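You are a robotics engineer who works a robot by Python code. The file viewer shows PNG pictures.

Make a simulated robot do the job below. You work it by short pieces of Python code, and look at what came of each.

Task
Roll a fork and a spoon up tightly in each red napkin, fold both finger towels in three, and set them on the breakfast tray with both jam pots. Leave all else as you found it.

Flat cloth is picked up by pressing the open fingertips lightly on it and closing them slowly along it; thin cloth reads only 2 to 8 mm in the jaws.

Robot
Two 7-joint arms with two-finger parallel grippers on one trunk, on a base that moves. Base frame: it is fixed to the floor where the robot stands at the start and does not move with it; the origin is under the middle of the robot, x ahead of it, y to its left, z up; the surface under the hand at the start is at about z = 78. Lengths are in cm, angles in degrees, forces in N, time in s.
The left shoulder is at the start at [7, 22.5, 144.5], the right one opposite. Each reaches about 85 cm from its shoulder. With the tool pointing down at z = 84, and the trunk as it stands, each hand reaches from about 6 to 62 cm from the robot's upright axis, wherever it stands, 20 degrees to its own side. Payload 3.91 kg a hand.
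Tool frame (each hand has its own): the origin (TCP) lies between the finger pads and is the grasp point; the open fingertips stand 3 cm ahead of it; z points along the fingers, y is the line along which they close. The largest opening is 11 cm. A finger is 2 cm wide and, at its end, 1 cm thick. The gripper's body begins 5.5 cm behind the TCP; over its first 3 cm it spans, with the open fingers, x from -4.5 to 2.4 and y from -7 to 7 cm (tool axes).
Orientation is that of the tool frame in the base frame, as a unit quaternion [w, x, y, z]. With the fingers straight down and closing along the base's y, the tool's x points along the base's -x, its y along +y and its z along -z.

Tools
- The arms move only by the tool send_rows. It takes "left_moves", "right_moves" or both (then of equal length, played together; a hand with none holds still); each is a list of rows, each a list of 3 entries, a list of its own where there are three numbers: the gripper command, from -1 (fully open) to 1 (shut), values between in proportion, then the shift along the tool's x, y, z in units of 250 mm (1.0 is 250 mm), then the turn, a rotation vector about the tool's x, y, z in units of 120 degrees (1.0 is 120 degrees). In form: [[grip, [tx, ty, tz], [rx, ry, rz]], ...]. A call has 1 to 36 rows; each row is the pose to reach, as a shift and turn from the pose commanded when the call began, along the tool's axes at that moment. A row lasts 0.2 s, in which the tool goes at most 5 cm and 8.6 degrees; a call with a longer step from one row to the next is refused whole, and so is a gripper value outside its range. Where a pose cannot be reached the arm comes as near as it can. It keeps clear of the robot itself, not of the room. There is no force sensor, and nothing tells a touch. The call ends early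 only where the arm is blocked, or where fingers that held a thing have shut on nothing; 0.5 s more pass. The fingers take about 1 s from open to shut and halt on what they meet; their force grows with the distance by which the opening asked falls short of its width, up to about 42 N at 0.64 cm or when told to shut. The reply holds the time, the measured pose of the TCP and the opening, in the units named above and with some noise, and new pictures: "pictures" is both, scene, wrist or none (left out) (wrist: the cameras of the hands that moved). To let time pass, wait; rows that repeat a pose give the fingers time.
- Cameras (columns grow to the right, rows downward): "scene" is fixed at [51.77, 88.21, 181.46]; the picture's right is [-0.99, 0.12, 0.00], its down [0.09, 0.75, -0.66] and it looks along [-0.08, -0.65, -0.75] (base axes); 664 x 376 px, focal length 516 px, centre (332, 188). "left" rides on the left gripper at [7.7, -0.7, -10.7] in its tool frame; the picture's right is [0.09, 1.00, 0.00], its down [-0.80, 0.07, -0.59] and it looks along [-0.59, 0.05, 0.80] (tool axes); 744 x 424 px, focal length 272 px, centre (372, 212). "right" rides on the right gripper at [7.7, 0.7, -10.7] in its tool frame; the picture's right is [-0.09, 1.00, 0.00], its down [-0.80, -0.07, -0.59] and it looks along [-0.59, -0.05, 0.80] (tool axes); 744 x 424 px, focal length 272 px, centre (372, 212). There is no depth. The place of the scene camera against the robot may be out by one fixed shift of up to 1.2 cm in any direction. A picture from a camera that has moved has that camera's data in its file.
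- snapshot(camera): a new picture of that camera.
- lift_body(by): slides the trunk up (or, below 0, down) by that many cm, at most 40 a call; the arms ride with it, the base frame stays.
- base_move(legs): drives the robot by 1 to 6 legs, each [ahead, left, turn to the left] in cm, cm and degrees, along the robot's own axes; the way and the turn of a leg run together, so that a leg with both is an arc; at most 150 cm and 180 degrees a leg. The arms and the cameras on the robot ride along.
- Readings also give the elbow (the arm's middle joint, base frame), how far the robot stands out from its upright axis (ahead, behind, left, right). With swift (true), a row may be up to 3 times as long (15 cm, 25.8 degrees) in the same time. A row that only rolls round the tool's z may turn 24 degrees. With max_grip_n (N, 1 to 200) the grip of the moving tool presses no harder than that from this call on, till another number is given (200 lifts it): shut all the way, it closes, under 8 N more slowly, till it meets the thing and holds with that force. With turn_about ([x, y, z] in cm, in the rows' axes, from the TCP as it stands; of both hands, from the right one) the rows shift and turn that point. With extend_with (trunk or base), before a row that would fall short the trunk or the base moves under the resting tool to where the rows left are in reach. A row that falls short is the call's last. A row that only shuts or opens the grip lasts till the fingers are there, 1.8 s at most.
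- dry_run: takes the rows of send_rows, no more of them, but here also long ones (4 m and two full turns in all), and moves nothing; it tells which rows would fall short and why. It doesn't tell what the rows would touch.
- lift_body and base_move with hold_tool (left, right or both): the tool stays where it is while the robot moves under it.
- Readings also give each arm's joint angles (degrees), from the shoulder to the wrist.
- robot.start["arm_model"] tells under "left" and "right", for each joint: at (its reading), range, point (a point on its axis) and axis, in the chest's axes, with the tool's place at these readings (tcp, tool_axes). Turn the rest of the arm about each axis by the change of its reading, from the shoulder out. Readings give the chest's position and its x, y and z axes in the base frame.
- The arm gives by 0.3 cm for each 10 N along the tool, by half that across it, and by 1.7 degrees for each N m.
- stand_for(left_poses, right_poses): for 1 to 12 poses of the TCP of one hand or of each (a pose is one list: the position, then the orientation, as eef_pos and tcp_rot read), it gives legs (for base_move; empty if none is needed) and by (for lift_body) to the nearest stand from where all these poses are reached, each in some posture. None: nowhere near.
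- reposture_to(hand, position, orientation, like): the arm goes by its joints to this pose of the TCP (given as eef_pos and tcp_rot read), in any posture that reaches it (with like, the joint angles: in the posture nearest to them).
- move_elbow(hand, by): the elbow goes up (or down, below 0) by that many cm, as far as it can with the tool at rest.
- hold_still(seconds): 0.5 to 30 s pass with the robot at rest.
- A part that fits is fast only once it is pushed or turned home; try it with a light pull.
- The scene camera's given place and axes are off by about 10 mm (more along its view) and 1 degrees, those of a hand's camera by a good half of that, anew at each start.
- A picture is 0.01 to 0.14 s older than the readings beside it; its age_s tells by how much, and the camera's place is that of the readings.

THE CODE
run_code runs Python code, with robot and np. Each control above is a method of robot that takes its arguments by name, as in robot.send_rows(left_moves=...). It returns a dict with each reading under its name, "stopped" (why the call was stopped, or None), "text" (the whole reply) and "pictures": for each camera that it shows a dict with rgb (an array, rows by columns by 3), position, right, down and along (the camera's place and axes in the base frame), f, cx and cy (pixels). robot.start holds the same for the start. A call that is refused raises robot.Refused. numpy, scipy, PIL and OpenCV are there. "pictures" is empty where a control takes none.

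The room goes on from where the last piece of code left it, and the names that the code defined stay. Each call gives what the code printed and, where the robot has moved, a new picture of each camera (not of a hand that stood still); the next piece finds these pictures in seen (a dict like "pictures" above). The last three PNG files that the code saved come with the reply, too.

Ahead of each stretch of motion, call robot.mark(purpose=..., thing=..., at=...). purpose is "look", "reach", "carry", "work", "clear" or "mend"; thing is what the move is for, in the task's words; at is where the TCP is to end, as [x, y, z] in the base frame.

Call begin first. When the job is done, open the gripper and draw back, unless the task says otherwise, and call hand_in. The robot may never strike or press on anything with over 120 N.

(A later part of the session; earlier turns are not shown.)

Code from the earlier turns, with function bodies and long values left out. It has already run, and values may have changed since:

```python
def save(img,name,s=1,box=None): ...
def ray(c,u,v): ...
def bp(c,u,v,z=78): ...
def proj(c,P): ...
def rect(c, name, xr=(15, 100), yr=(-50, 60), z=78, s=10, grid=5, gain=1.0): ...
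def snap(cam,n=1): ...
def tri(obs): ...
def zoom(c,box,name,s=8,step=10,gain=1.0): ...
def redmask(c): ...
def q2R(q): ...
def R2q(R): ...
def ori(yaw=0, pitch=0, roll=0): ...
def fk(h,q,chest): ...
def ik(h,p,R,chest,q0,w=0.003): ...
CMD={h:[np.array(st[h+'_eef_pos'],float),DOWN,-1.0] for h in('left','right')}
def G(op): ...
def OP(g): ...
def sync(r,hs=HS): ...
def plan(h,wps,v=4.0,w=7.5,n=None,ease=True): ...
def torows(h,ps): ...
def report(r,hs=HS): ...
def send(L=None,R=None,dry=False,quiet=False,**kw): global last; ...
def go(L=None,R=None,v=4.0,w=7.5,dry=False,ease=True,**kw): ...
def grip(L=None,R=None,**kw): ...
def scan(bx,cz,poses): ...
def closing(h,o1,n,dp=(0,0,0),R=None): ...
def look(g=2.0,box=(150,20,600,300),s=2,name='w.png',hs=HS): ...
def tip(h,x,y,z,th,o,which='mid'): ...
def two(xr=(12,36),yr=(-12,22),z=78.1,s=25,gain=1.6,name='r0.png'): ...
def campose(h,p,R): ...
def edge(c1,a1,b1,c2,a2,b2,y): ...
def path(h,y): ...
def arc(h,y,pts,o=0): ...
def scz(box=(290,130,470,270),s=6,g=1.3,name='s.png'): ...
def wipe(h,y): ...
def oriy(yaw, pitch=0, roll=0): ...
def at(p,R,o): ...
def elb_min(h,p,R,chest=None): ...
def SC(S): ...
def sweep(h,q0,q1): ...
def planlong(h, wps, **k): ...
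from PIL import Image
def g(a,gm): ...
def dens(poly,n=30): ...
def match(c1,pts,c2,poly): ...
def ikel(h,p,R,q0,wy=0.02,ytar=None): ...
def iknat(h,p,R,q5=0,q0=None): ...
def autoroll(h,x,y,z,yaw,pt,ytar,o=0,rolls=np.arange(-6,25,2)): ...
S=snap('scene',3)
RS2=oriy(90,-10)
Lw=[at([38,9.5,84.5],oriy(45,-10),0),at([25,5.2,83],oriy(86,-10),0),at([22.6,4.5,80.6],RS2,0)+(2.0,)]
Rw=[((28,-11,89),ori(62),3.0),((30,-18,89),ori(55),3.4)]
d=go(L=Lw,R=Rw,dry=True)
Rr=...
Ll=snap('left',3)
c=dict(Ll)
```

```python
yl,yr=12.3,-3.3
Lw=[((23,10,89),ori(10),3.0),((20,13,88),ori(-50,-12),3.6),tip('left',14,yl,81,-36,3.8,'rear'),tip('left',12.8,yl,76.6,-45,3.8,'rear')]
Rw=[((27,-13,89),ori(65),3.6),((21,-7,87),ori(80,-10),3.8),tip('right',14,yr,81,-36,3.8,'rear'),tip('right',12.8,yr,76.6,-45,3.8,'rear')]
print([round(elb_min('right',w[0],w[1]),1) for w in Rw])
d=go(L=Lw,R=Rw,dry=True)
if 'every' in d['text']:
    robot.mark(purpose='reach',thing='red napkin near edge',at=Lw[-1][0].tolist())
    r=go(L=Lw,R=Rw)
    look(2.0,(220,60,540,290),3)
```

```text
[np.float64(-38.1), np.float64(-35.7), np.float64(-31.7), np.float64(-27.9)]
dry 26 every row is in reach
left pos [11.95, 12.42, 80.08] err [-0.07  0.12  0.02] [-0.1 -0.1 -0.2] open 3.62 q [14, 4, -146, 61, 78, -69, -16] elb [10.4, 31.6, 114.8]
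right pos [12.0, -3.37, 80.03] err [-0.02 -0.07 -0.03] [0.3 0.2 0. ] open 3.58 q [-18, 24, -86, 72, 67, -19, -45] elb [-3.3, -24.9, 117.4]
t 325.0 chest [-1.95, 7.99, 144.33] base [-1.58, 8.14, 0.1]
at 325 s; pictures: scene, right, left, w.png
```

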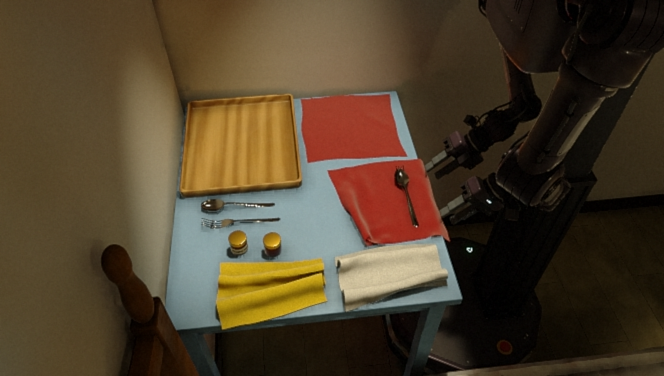

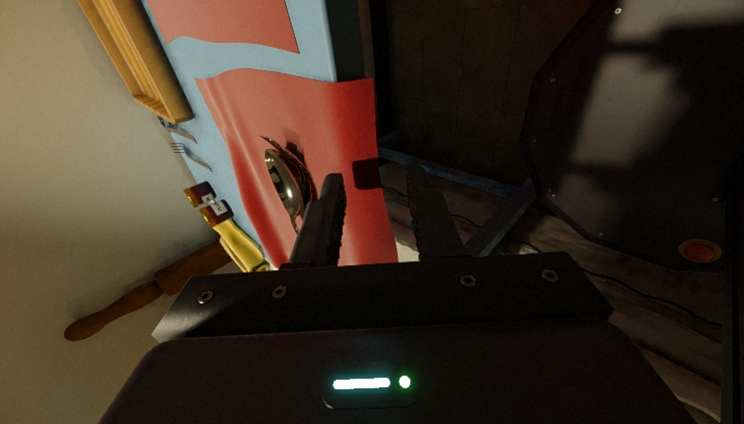

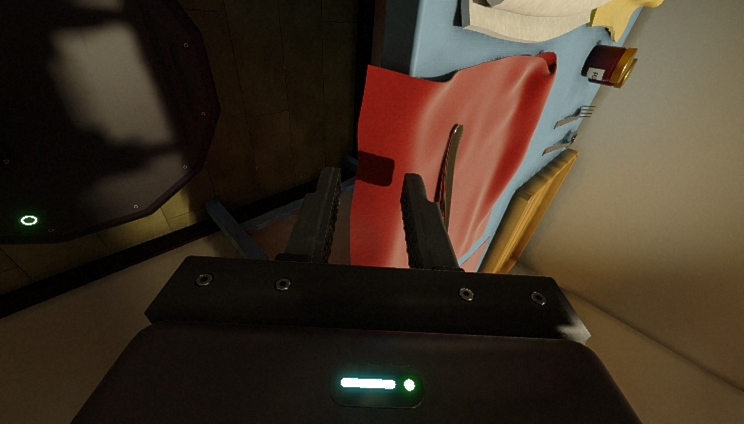

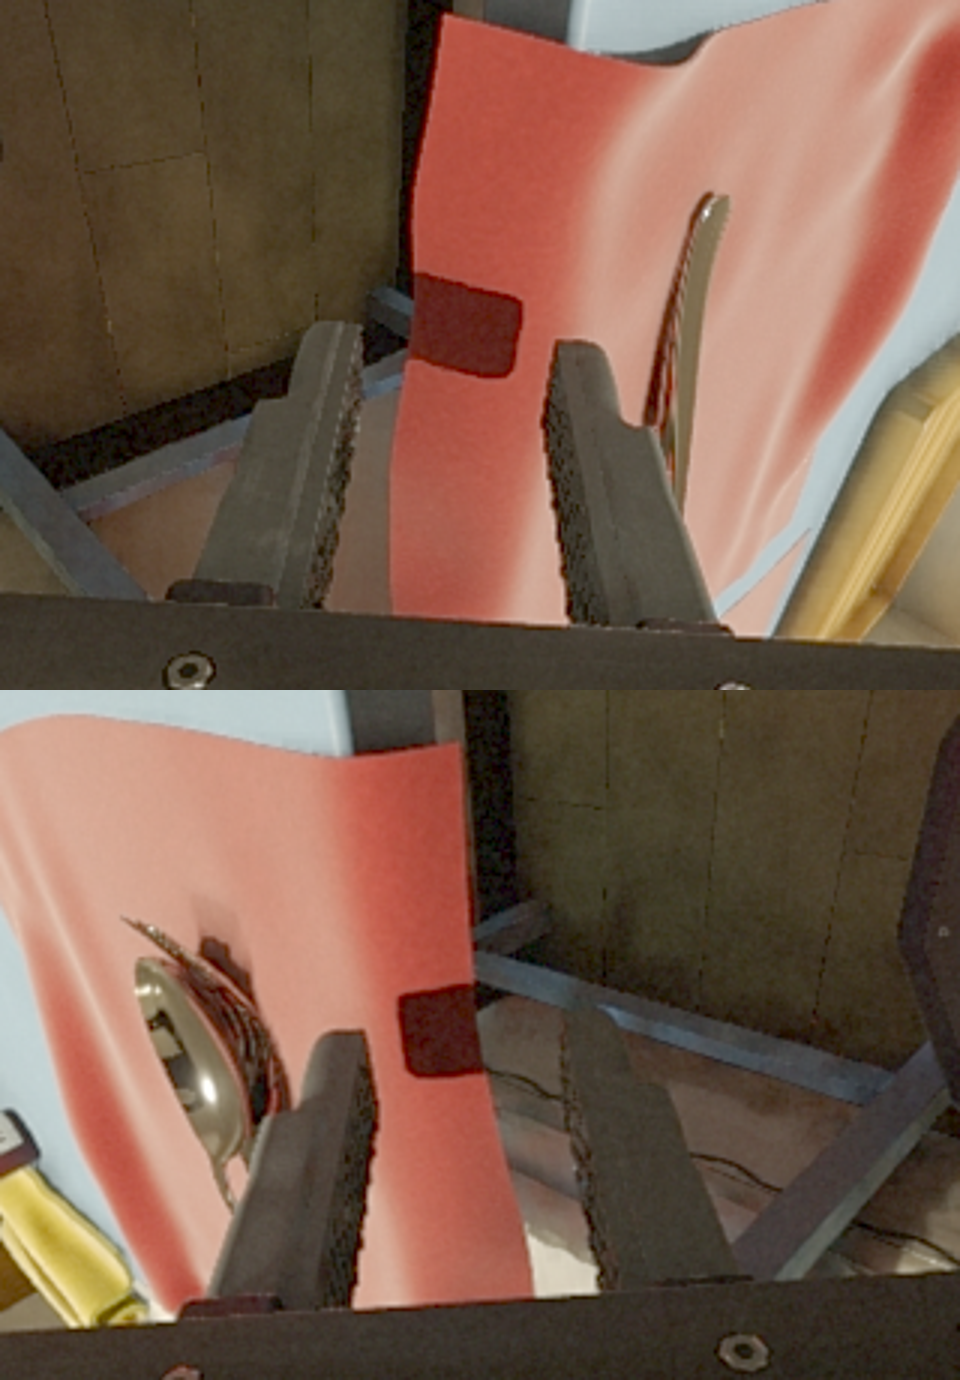

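```python
Ll=snap('left',3); Rr=snap('right',3); S=snap('scene',3)
def bpx(c,u,v,x):
    d=ray(c,u,v); p=np.array(c['position']); return p+d*(x-p[0])/d[0]
for nm,c,pts in (('L',Ll,[(367.3,65),(358,130),(358,152),(356,180),(350.5,220),(351,262)]),('R',Rr,[(373,78),(377.5,150),(380,170),(386,200),(395,235),(398,260)])):
    for u,v in pts: print(nm,(u,v),[np.round(bpx(c,u,v,x),1).tolist() for x in (14.5,15.0,15.5)])
print(tri([(Ll,367.3,65),(SC(S),450.5,241.5)]))
print(Ll['position'],Rr['position'])
print('table edge L',np.round(bp(Ll,412,50,78),2),'R',np.round(bp(Rr,334,70,78),2))
```

```text
L (367.3, 65) [[14.5, 18.1, 76.4], [15.0, 18.0, 75.9], [15.5, 17.9, 75.4]]
L (358, 130) [[14.5, 14.7, 76.0], [15.0, 14.4, 75.5], [15.5, 14.1, 75.0]]
L (358, 152) [[14.5, 13.4, 76.1], [15.0, 13.0, 75.6], [15.5, 12.7, 75.1]]
L (356, 180) [[14.5, 11.4, 76.1], [15.0, 11.0, 75.6], [15.5, 10.6, 75.1]]
L (350.5, 220) [[14.5, 7.9, 75.8], [15.0, 7.3, 75.2], [15.5, 6.7, 74.7]]
L (351, 262) [[14.5, 3.7, 76.1], [15.0, 3.0, 75.6], [15.5, 2.2, 75.0]]
R (373, 78) [[14.5, -8.4, 76.9], [15.0, -8.3, 76.4], [15.5, -8.1, 75.9]]
R (377.5, 150) [[14.5, -4.6, 77.0], [15.0, -4.3, 76.5], [15.5, -4.0, 76.1]]
R (380, 170) [[14.5, -3.3, 77.0], [15.0, -2.9, 76.5], [15.5, -2.6, 76.0]]
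R (386, 200) [[14.5, -0.9, 76.6], [15.0, -0.5, 76.1], [15.5, 0.0, 75.6]]
R (395, 235) [[14.5, 2.6, 76.0], [15.0, 3.3, 75.4], [15.5, 3.9, 74.9]]
R (398, 260) [[14.5, 5.5, 75.8], [15.0, 6.3, 75.2], [15.5, 7.1, 74.7]]
(array([14.27911737, 18.18242797, 76.57531453]), [array([-0.8, -1.8]), array([-0.1, -0.3])])
[ 3.88 20.28 87.1 ] [  3.98 -11.1   87.22]
table edge L [15.83 18.9  78.  ] R [16.11 -8.86 78.  ]
at 325 s; pictures: none, as the robot has not moved
```

```python
oL,oR=5.4,4.6
r=go(L=[tip('left',12.8,yl,75.2,-45,oL,'rear')+(0.8,)],R=[tip('right',13.0,yr,75.9,-45,oR,'rear')+(0.8,)],quiet=True)
print(r['left_opening'],r['right_opening'])
oL,oR=r['left_opening'],r['right_opening']
def tipk(h,x,y,z,th,o,which): 
    p,R,_=tip(h,x,y,z,th,o,which); return (p,R,None)
Lw=[tipk('left',15.0,yl,74.9,-45,oL,'rear')+(1.3,),tipk('left',15.75,yl,75.2,-45,oL,'rear')+(0.8,),tipk('left',15.75,yl,76.8,-45,oL,'rear')+(1.0,),tipk('left',15.6,yl,77.6,-45,oL,'rear')+(1.0,)]
Rw=[tipk('right',15.0,yr,75.6,-45,oR,'rear')+(1.3,),tipk('right',15.75,yr,75.8,-45,oR,'rear')+(0.8,),tipk('right',15.75,yr,77.0,-45,oR,'rear')+(1.0,),tipk('right',15.6,yr,77.6,-45,oR,'rear')+(1.0,)]
d=go(L=Lw,R=Rw,dry=True)
if 'every' in d['text']:
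    r=go(L=Lw,R=Rw)
    look(2.0,(220,60,540,290),3)
```

```text
5.42 4.59
dry 7 every row is in reach
left pos [15.42, 12.31, 81.66] err [0.03 0.01 0.02] [-0.  -0.  -0.2] open 5.42 q [10, 12, -128, 68, 79, -56, -31] elb [9.1, 35.1, 114.9]
right pos [15.11, -3.43, 81.29] err [ 0.01 -0.13 -0.05] [ 0.4  0.3 -0. ] open 4.59 q [-15, 27, -85, 78, 65, -22, -47] elb [-2.0, -26.2, 117.6]
t 328.4 chest [-1.96, 8.0, 144.35] base [-1.58, 8.14, 0.1]
at 329 s; pictures: scene, right, left, w.png
```

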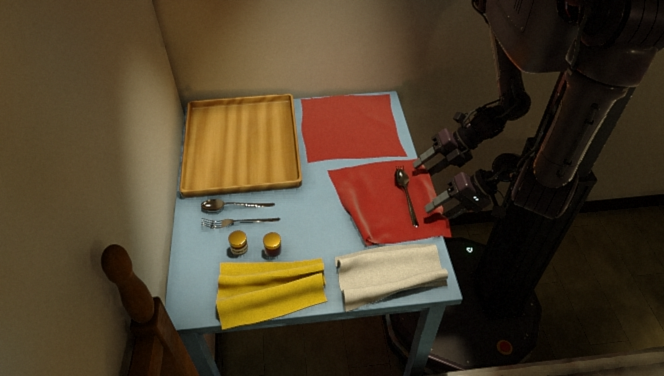

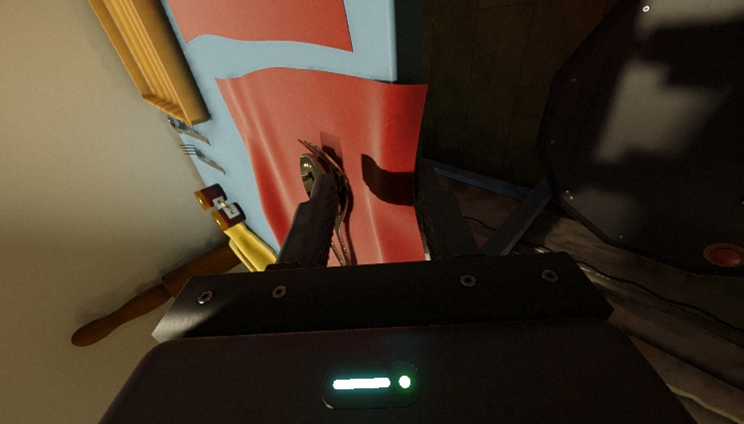

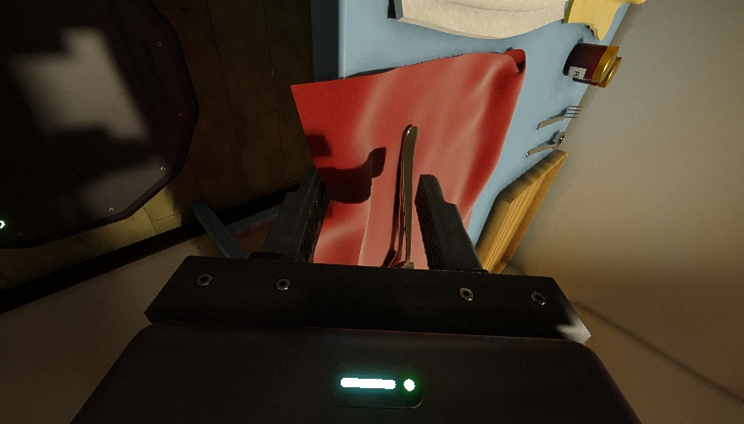

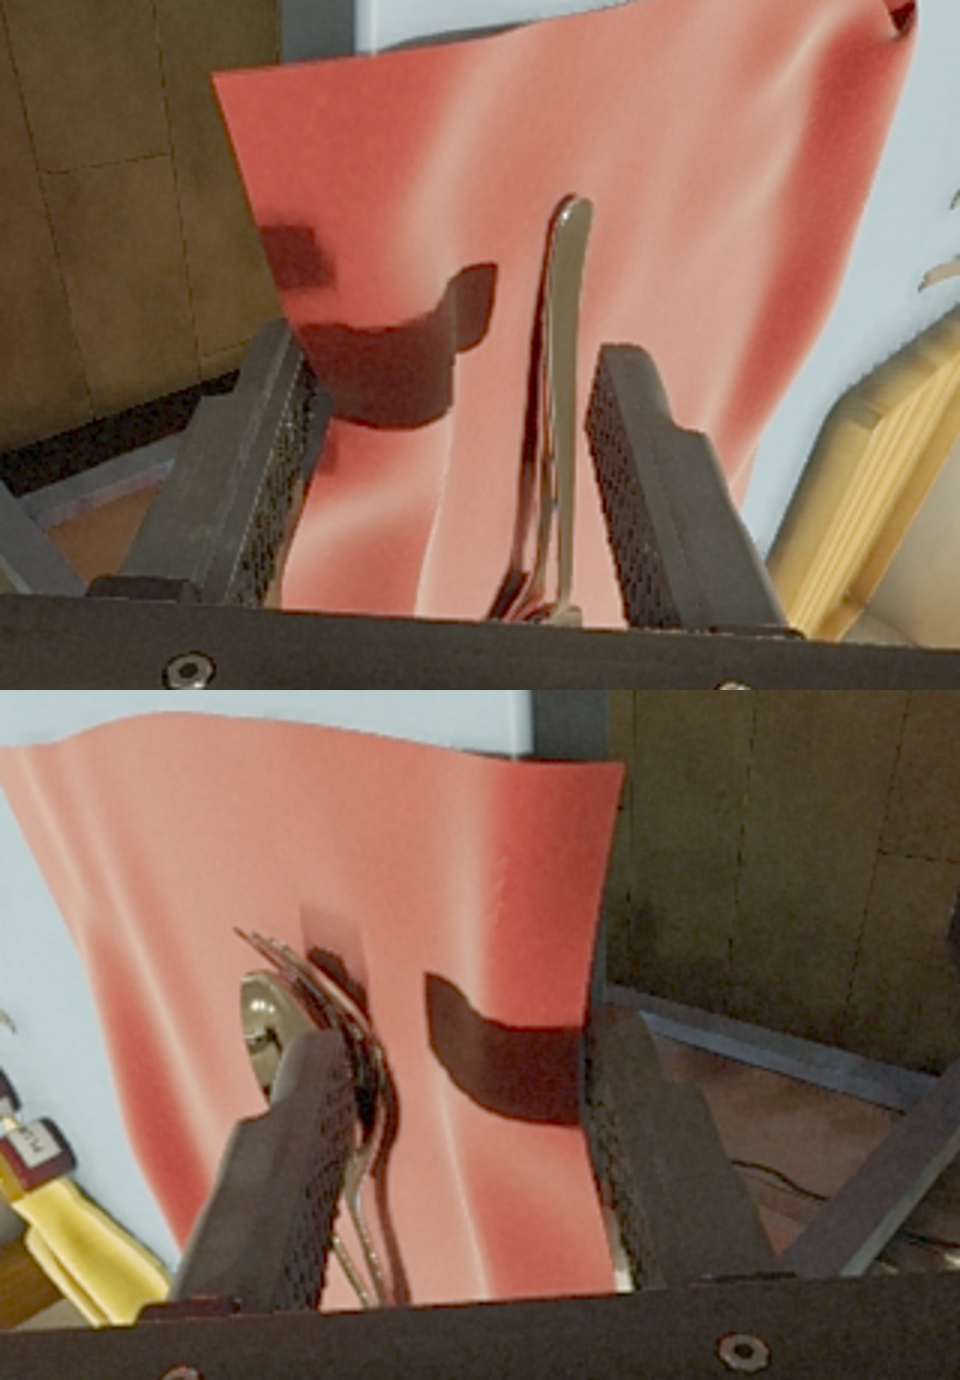

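```python
r=grip(L=0,R=0,max_grip_n=25)
look(2.0,(220,60,540,290),3)
```

```text
left pos [15.44, 12.35, 81.71] err [0.05 0.05 0.07] [ 0.2  0.2 -0.2] open 0.18 q [10, 12, -127, 68, 79, -56, -31] elb [9.1, 35.1, 114.9]
right pos [15.11, -3.36, 81.3] err [ 0.01 -0.06 -0.04] [-0.  -0.1  0. ] open 0.88 q [-15, 26, -85, 78, 66, -22, -48] elb [-2.1, -26.0, 117.6]
t 331.2 chest [-1.94, 8.0, 144.35] base [-1.58, 8.14, 0.1]
at 331 s; pictures: scene, right, left, w.png
```

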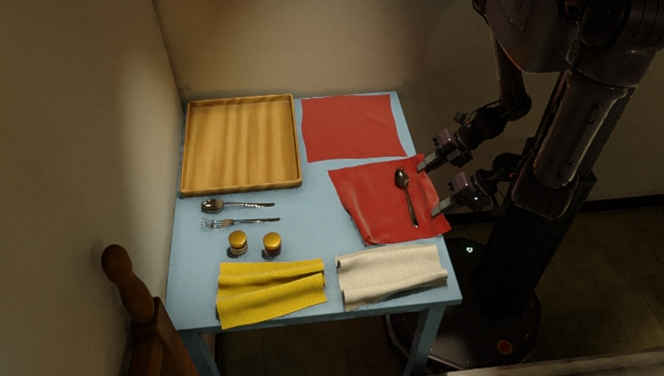

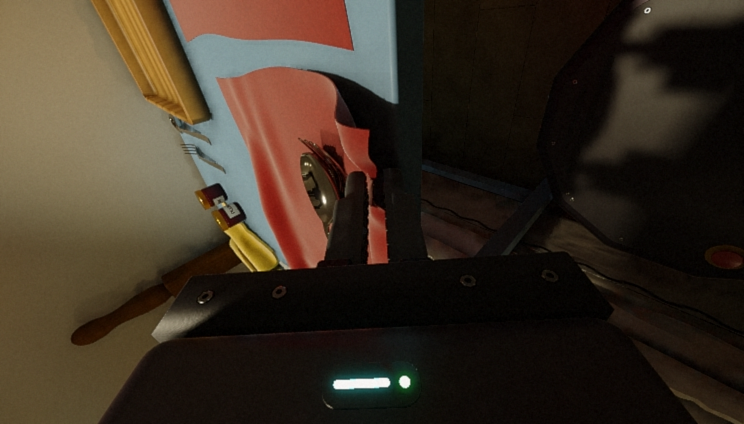

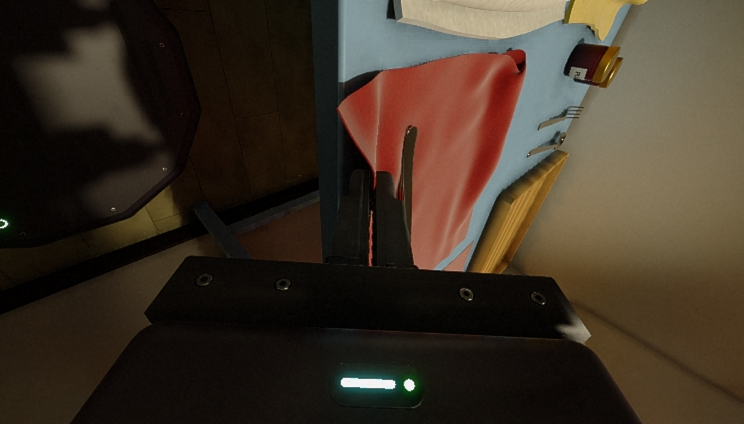

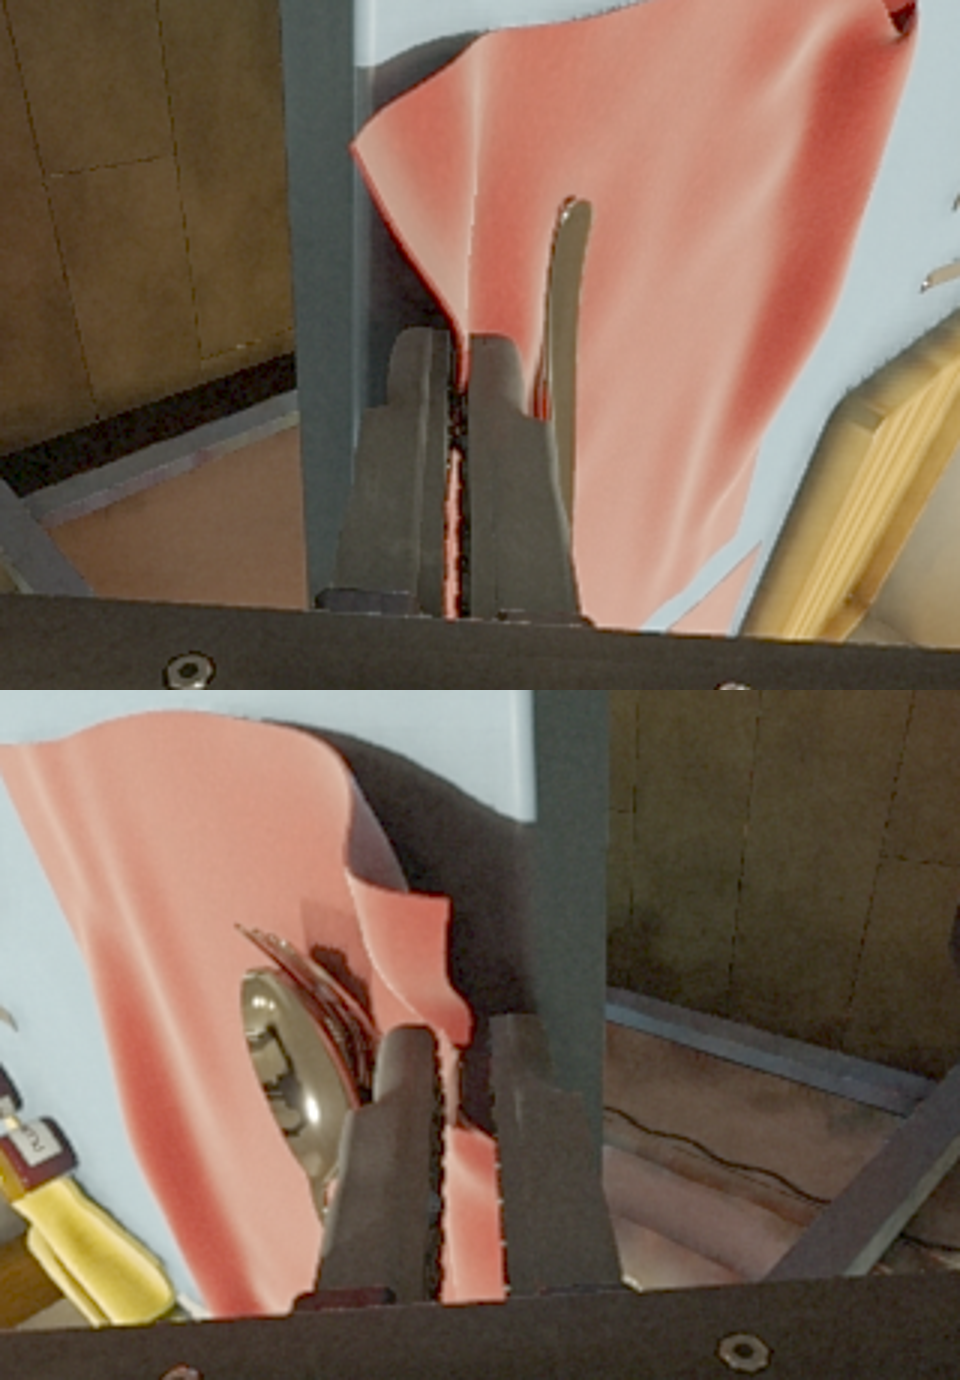

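```python
Rr=snap('right',4); rr=robot.snapshot(camera='right'); print(rr.get('right_opening'))
c=dict(Rr); c['rgb']=g(Rr['rgb'],2.4); zoom(c,(320,90,430,240),'r.png',s=8)
scz((390,135,460,215),12,1.8);
```

```text
None
at 331 s; pictures: r.png, s.png
```

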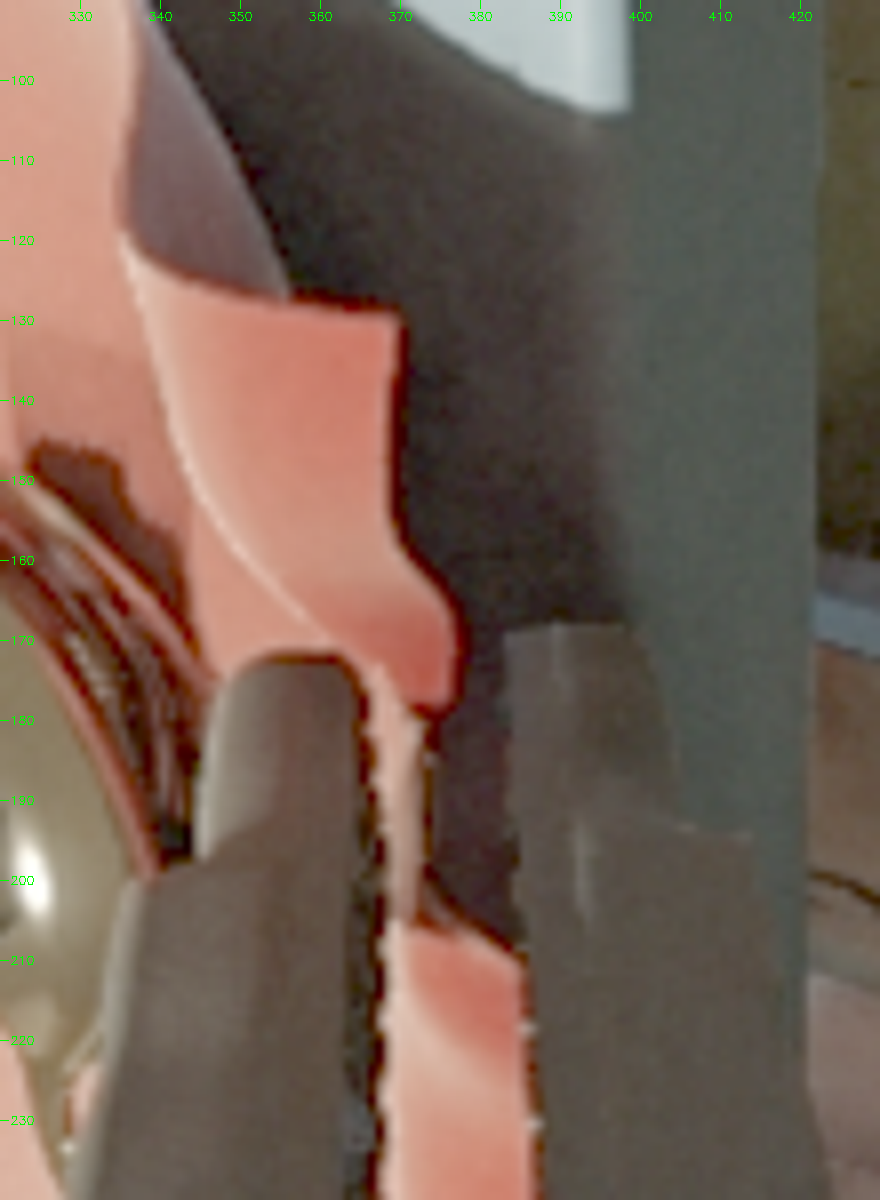

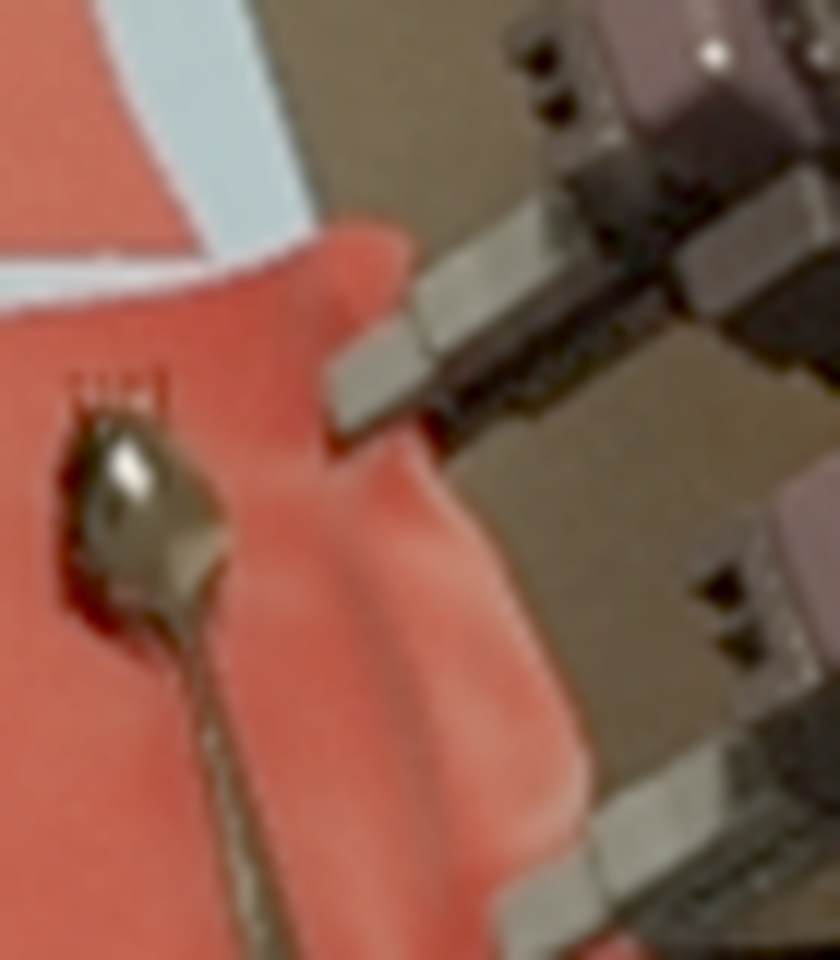

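```python
Lw=arc('left',yl,[(17.9,82.2,-28),(21.0,83.8,-6),(24.0,82.6,16),(25.3,80.2,32)])
Rw=arc('right',yr,[(17.6,82.0,-28),(20.7,83.5,-6),(23.7,82.5,16),(25.0,80.6,32)])
print([round(elb_min('right',w[0],w[1]),1) for w in Rw])
d=go(L=Lw,R=Rw,dry=True,v=2.5)
if 'every' in d['text']:
    robot.mark(purpose='work',thing='red napkin',at=Lw[-1][0].tolist())
    r=go(L=Lw,R=Rw,v=2.5)
    look(2.0,(220,40,540,290),3); scz((340,140,470,260),8,1.6)
```

```text
[np.float64(-32.3), np.float64(-33.1), np.float64(-30.0), np.float64(-24.9)]
dry 12 left hand would fall short: row 11, 12 (row 11: the arm would meet the robot's body; short by 0.4 cm and 2.0 degrees; another posture of the arm reaches the last pose; with extend_with the robot looks for a place from which the rows are in reach)
at 331 s; pictures: scene
```

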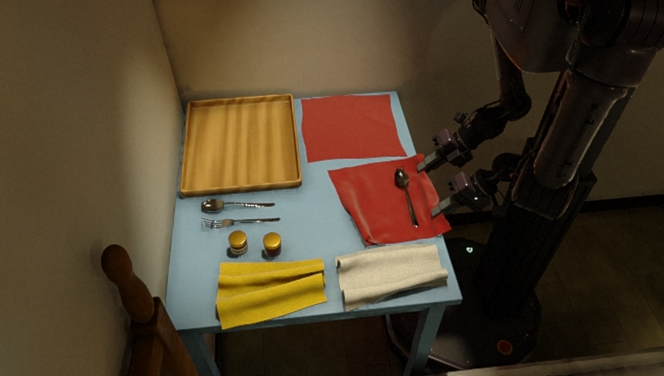

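```python
Lw=arc('left',yl,[(17.9,82.2,-28),(21.0,83.8,-6),(24.0,82.6,14),(25.3,80.2,27)])
d=go(L=Lw,R=Rw,dry=True,v=2.5)
if 'every' in d['text']:
    robot.mark(purpose='work',thing='red napkin',at=Lw[-1][0].tolist())
    r=go(L=Lw,R=Rw,v=2.5)
    look(2.0,(220,40,540,290),3); scz((340,140,470,260),8,1.6)
```

```text
dry 12 every row is in reach
left pos [26.59, 12.3, 82.93] err [-0.07  0.    0.06] [ 0.  -0.1 -0.2] open 0.18 q [-3, -8, -15, 68, -23, -94, -50] elb [5.5, 25.6, 114.7]
right pos [26.53, -3.36, 83.11] err [-0.06 -0.06 -0.03] [-0.1  0.1 -0.2] open 0.16 q [-3, -7, -3, 69, -31, -100, -53] elb [5.6, -10.5, 114.5]
t 334.2 chest [-1.78, 8.03, 144.33] base [-1.59, 8.14, 0.1]
at 335 s; pictures: scene, right, left, w.png, s.png
```

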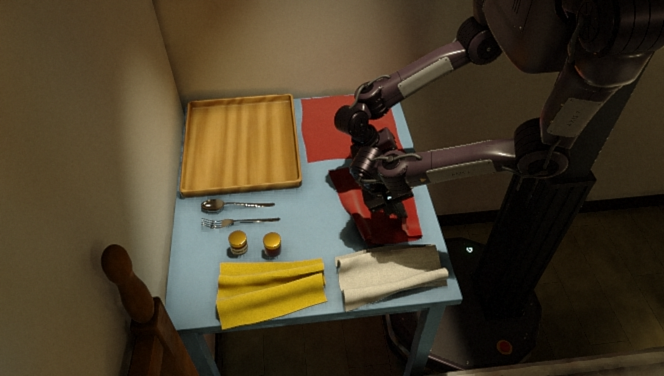

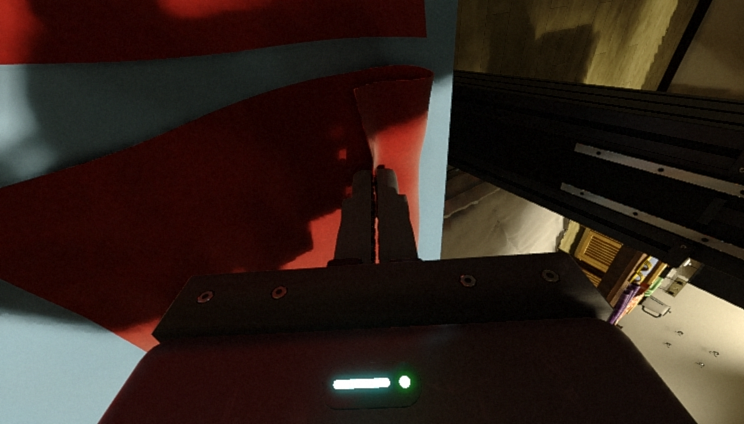

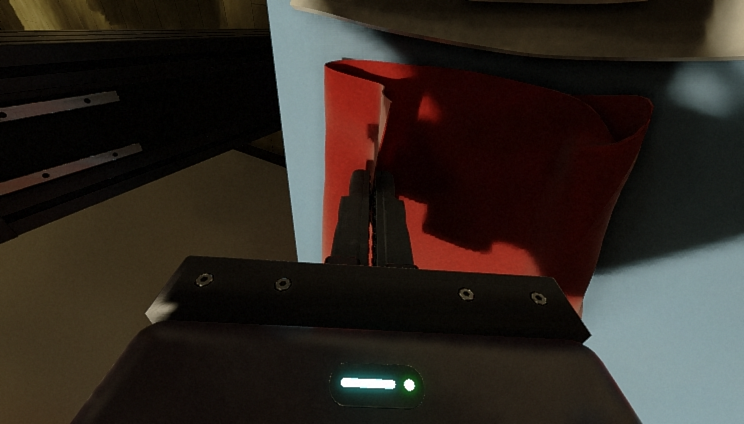

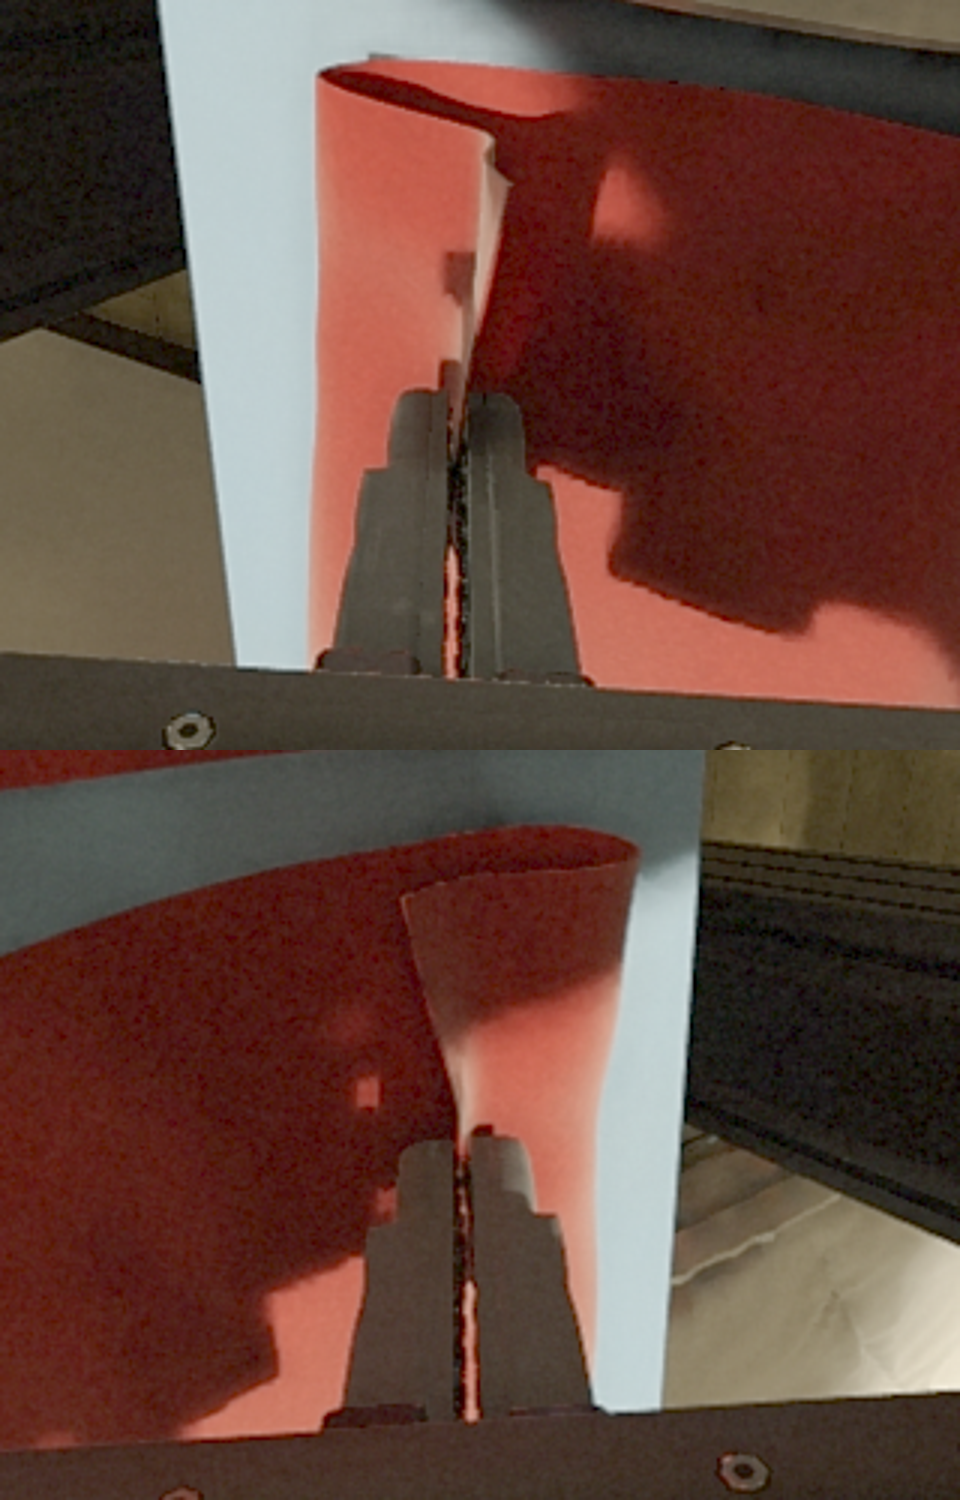

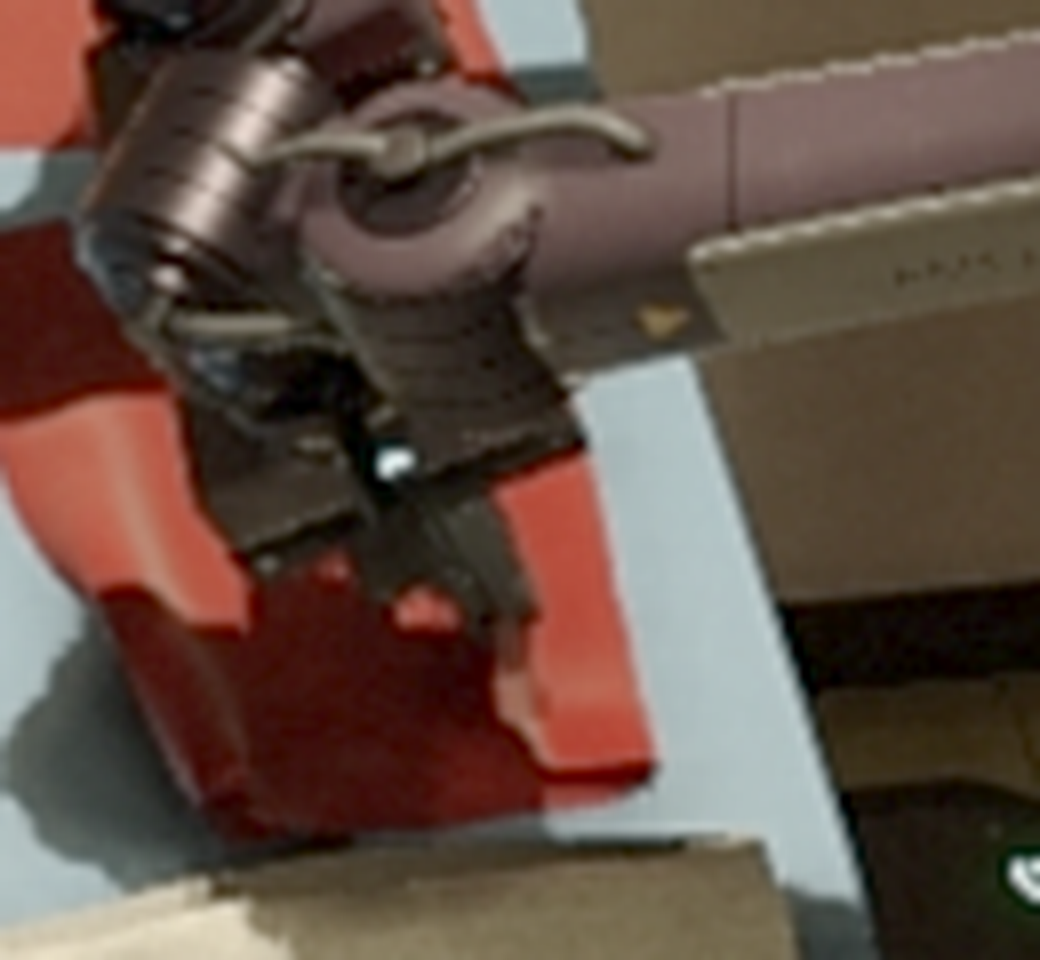

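```python
robot.mark(purpose='clear',thing='red napkin',at=[28,12.3,83])
r=grip(L=1.6,R=1.6,quiet=True)
Lw=[tip('left',27.6,yl,79.9,27,1.6)+(1.5,),tip('left',30.5,11.5,81.5,18,3.0),tip('left',35.5,8.5,82.5,1.5,5.4)]
Rw=[tip('right',27.4,yr,80.3,32,1.6)+(1.5,),tip('right',31.5,-3.6,81.8,20,3.0),tip('right',38.8,-4.5,82.5,1.5,5.4)]
d=go(L=Lw,R=Rw,dry=True,v=3)
if 'every' in d['text']:
    robot.mark(purpose='reach',thing='red napkin far edge',at=Lw[-1][0].tolist())
    r=go(L=Lw,R=Rw,v=3)
    Ll=snap('left',3); Rr=snap('right',3)
    c=dict(Ll); c['rgb']=g(Ll['rgb'],1.7); a=rect(c,None,(14,48),(-12,22),78.2,20,5)
    c=dict(Rr); c['rgb']=g(Rr['rgb'],1.7); b=rect(c,None,(14,48),(-12,22),78.2,20,5)
    Image.fromarray(np.hstack([a,b])).save('w.png'); scz((320,140,470,260),7,1.6)
```

```text
dry 8 every row is in reach
left pos [35.58, 8.47, 85.56] err [ 0.   -0.03  0.06] [-0.2 -0.1 -0.2] open 5.42 q [6, 2, -36, 73, -28, -76, -27] elb [9.9, 30.5, 114.7]
right pos [38.91, -4.64, 85.43] err [ 0.03 -0.14 -0.07] [ 0.2 -0.  -0. ] open 5.42 q [1, 5, -16, 78, -27, -77, -47] elb [7.3, -16.6, 114.5]
t 338.8 chest [-1.61, 7.99, 144.36] base [-1.58, 8.14, 0.1]
at 339 s; pictures: scene, right, left, w.png, s.png
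```

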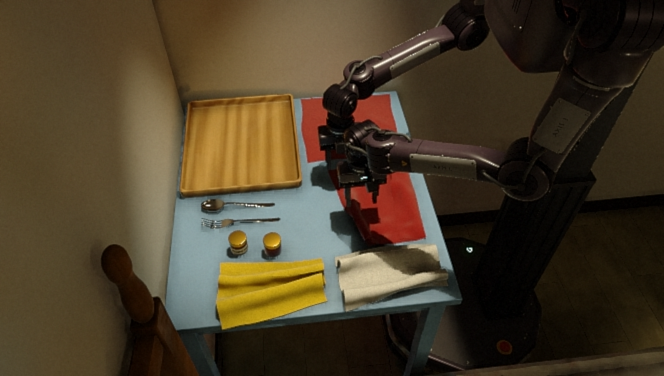

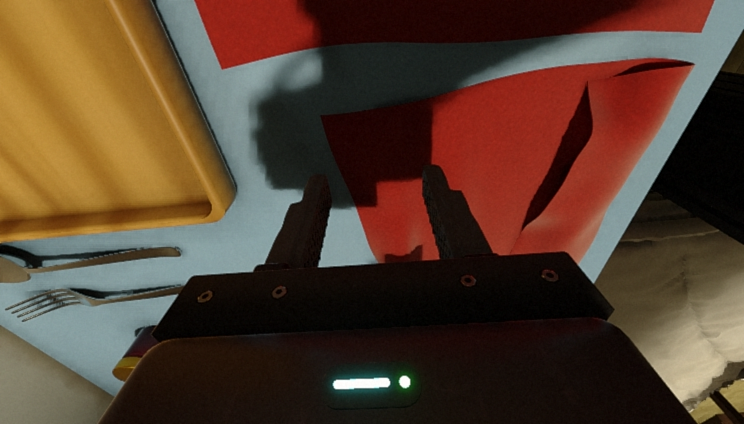

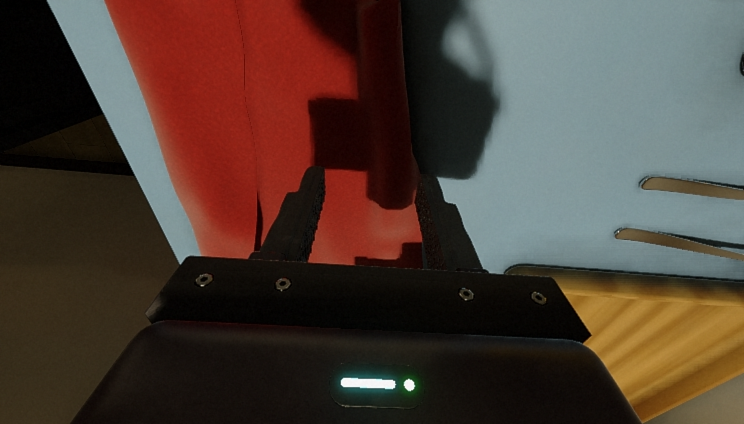

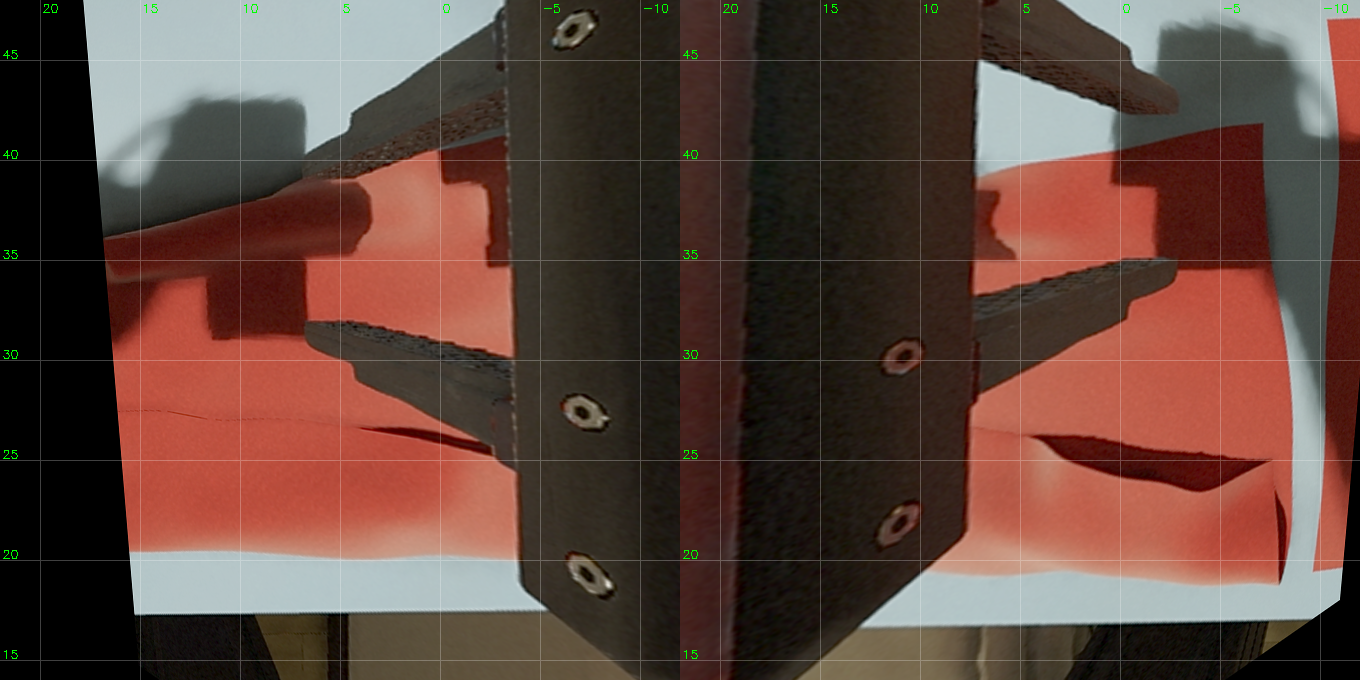

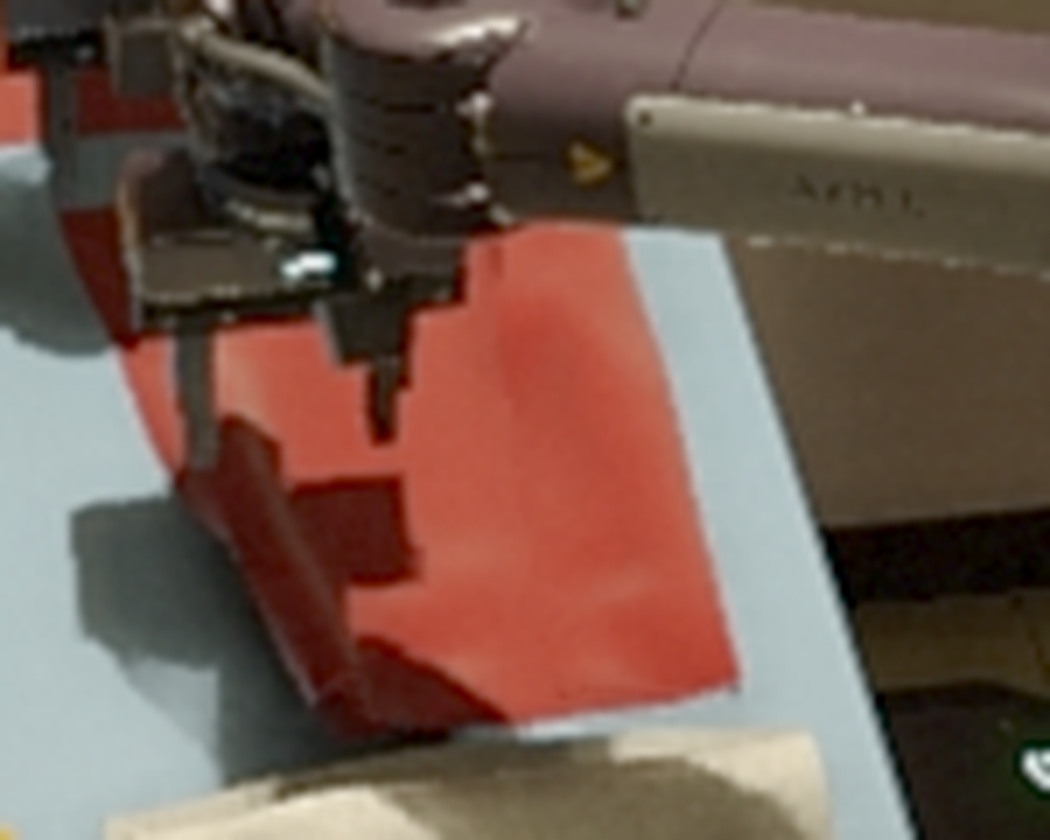

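```python
yl2,yr2=8.3,-4.5
Lw=[tip('left',36.1,yl2,79.5,1.5,5.4),tip('left',36.1,yl2,77.88,1.5,5.4)+(0.8,)]
Rw=[tip('right',39.1,yr2,79.5,1.5,5.4),tip('right',39.1,yr2,77.88,1.5,5.4)+(0.8,)]
robot.mark(purpose='reach',thing='red napkin far edge',at=Lw[-1][0].tolist())
r=go(L=Lw,R=Rw,v=2.5)
r=grip(L=0,R=0,max_grip_n=25)
look(2.0,(200,0,560,290),2.6); scz((320,140,470,260),7,1.6);
```

```text
left pos [36.17, 8.23, 81.18] err [-0.01 -0.07  0.3 ] [-0.2 -0.3 -0.2] open 5.42 q [11, 1, -41, 60, -24, -68, -28] elb [12.3, 29.7, 115.3]
right pos [39.28, -4.59, 81.16] err [ 0.1  -0.09  0.28] [ 0.1 -0.4 -0.2] open 5.4 q [5, 6, -21, 67, -23, -69, -47] elb [9.5, -17.1, 114.8]
t 339.9 chest [-1.79, 8.01, 144.39] base [-1.58, 8.14, 0.1]
left pos [36.23, 8.22, 81.15] err [ 0.05 -0.08  0.27] [-0.2 -0.2 -0.2] open 0.22 q [11, 1, -41, 60, -24, -68, -28] elb [12.3, 29.7, 115.3]
right pos [39.45, -4.55, 81.12] err [ 0.27 -0.05  0.24] [ 0.2 -0.2  0.2] open 0.0 q [5, 6, -21, 67, -24, -69, -47] elb [9.7, -17.0, 114.8]
t 342.9 chest [-1.71, 8.03, 144.37] base [-1.59, 8.14, 0.1]
at 343 s; pictures: scene, right, left, w.png, s.png
```

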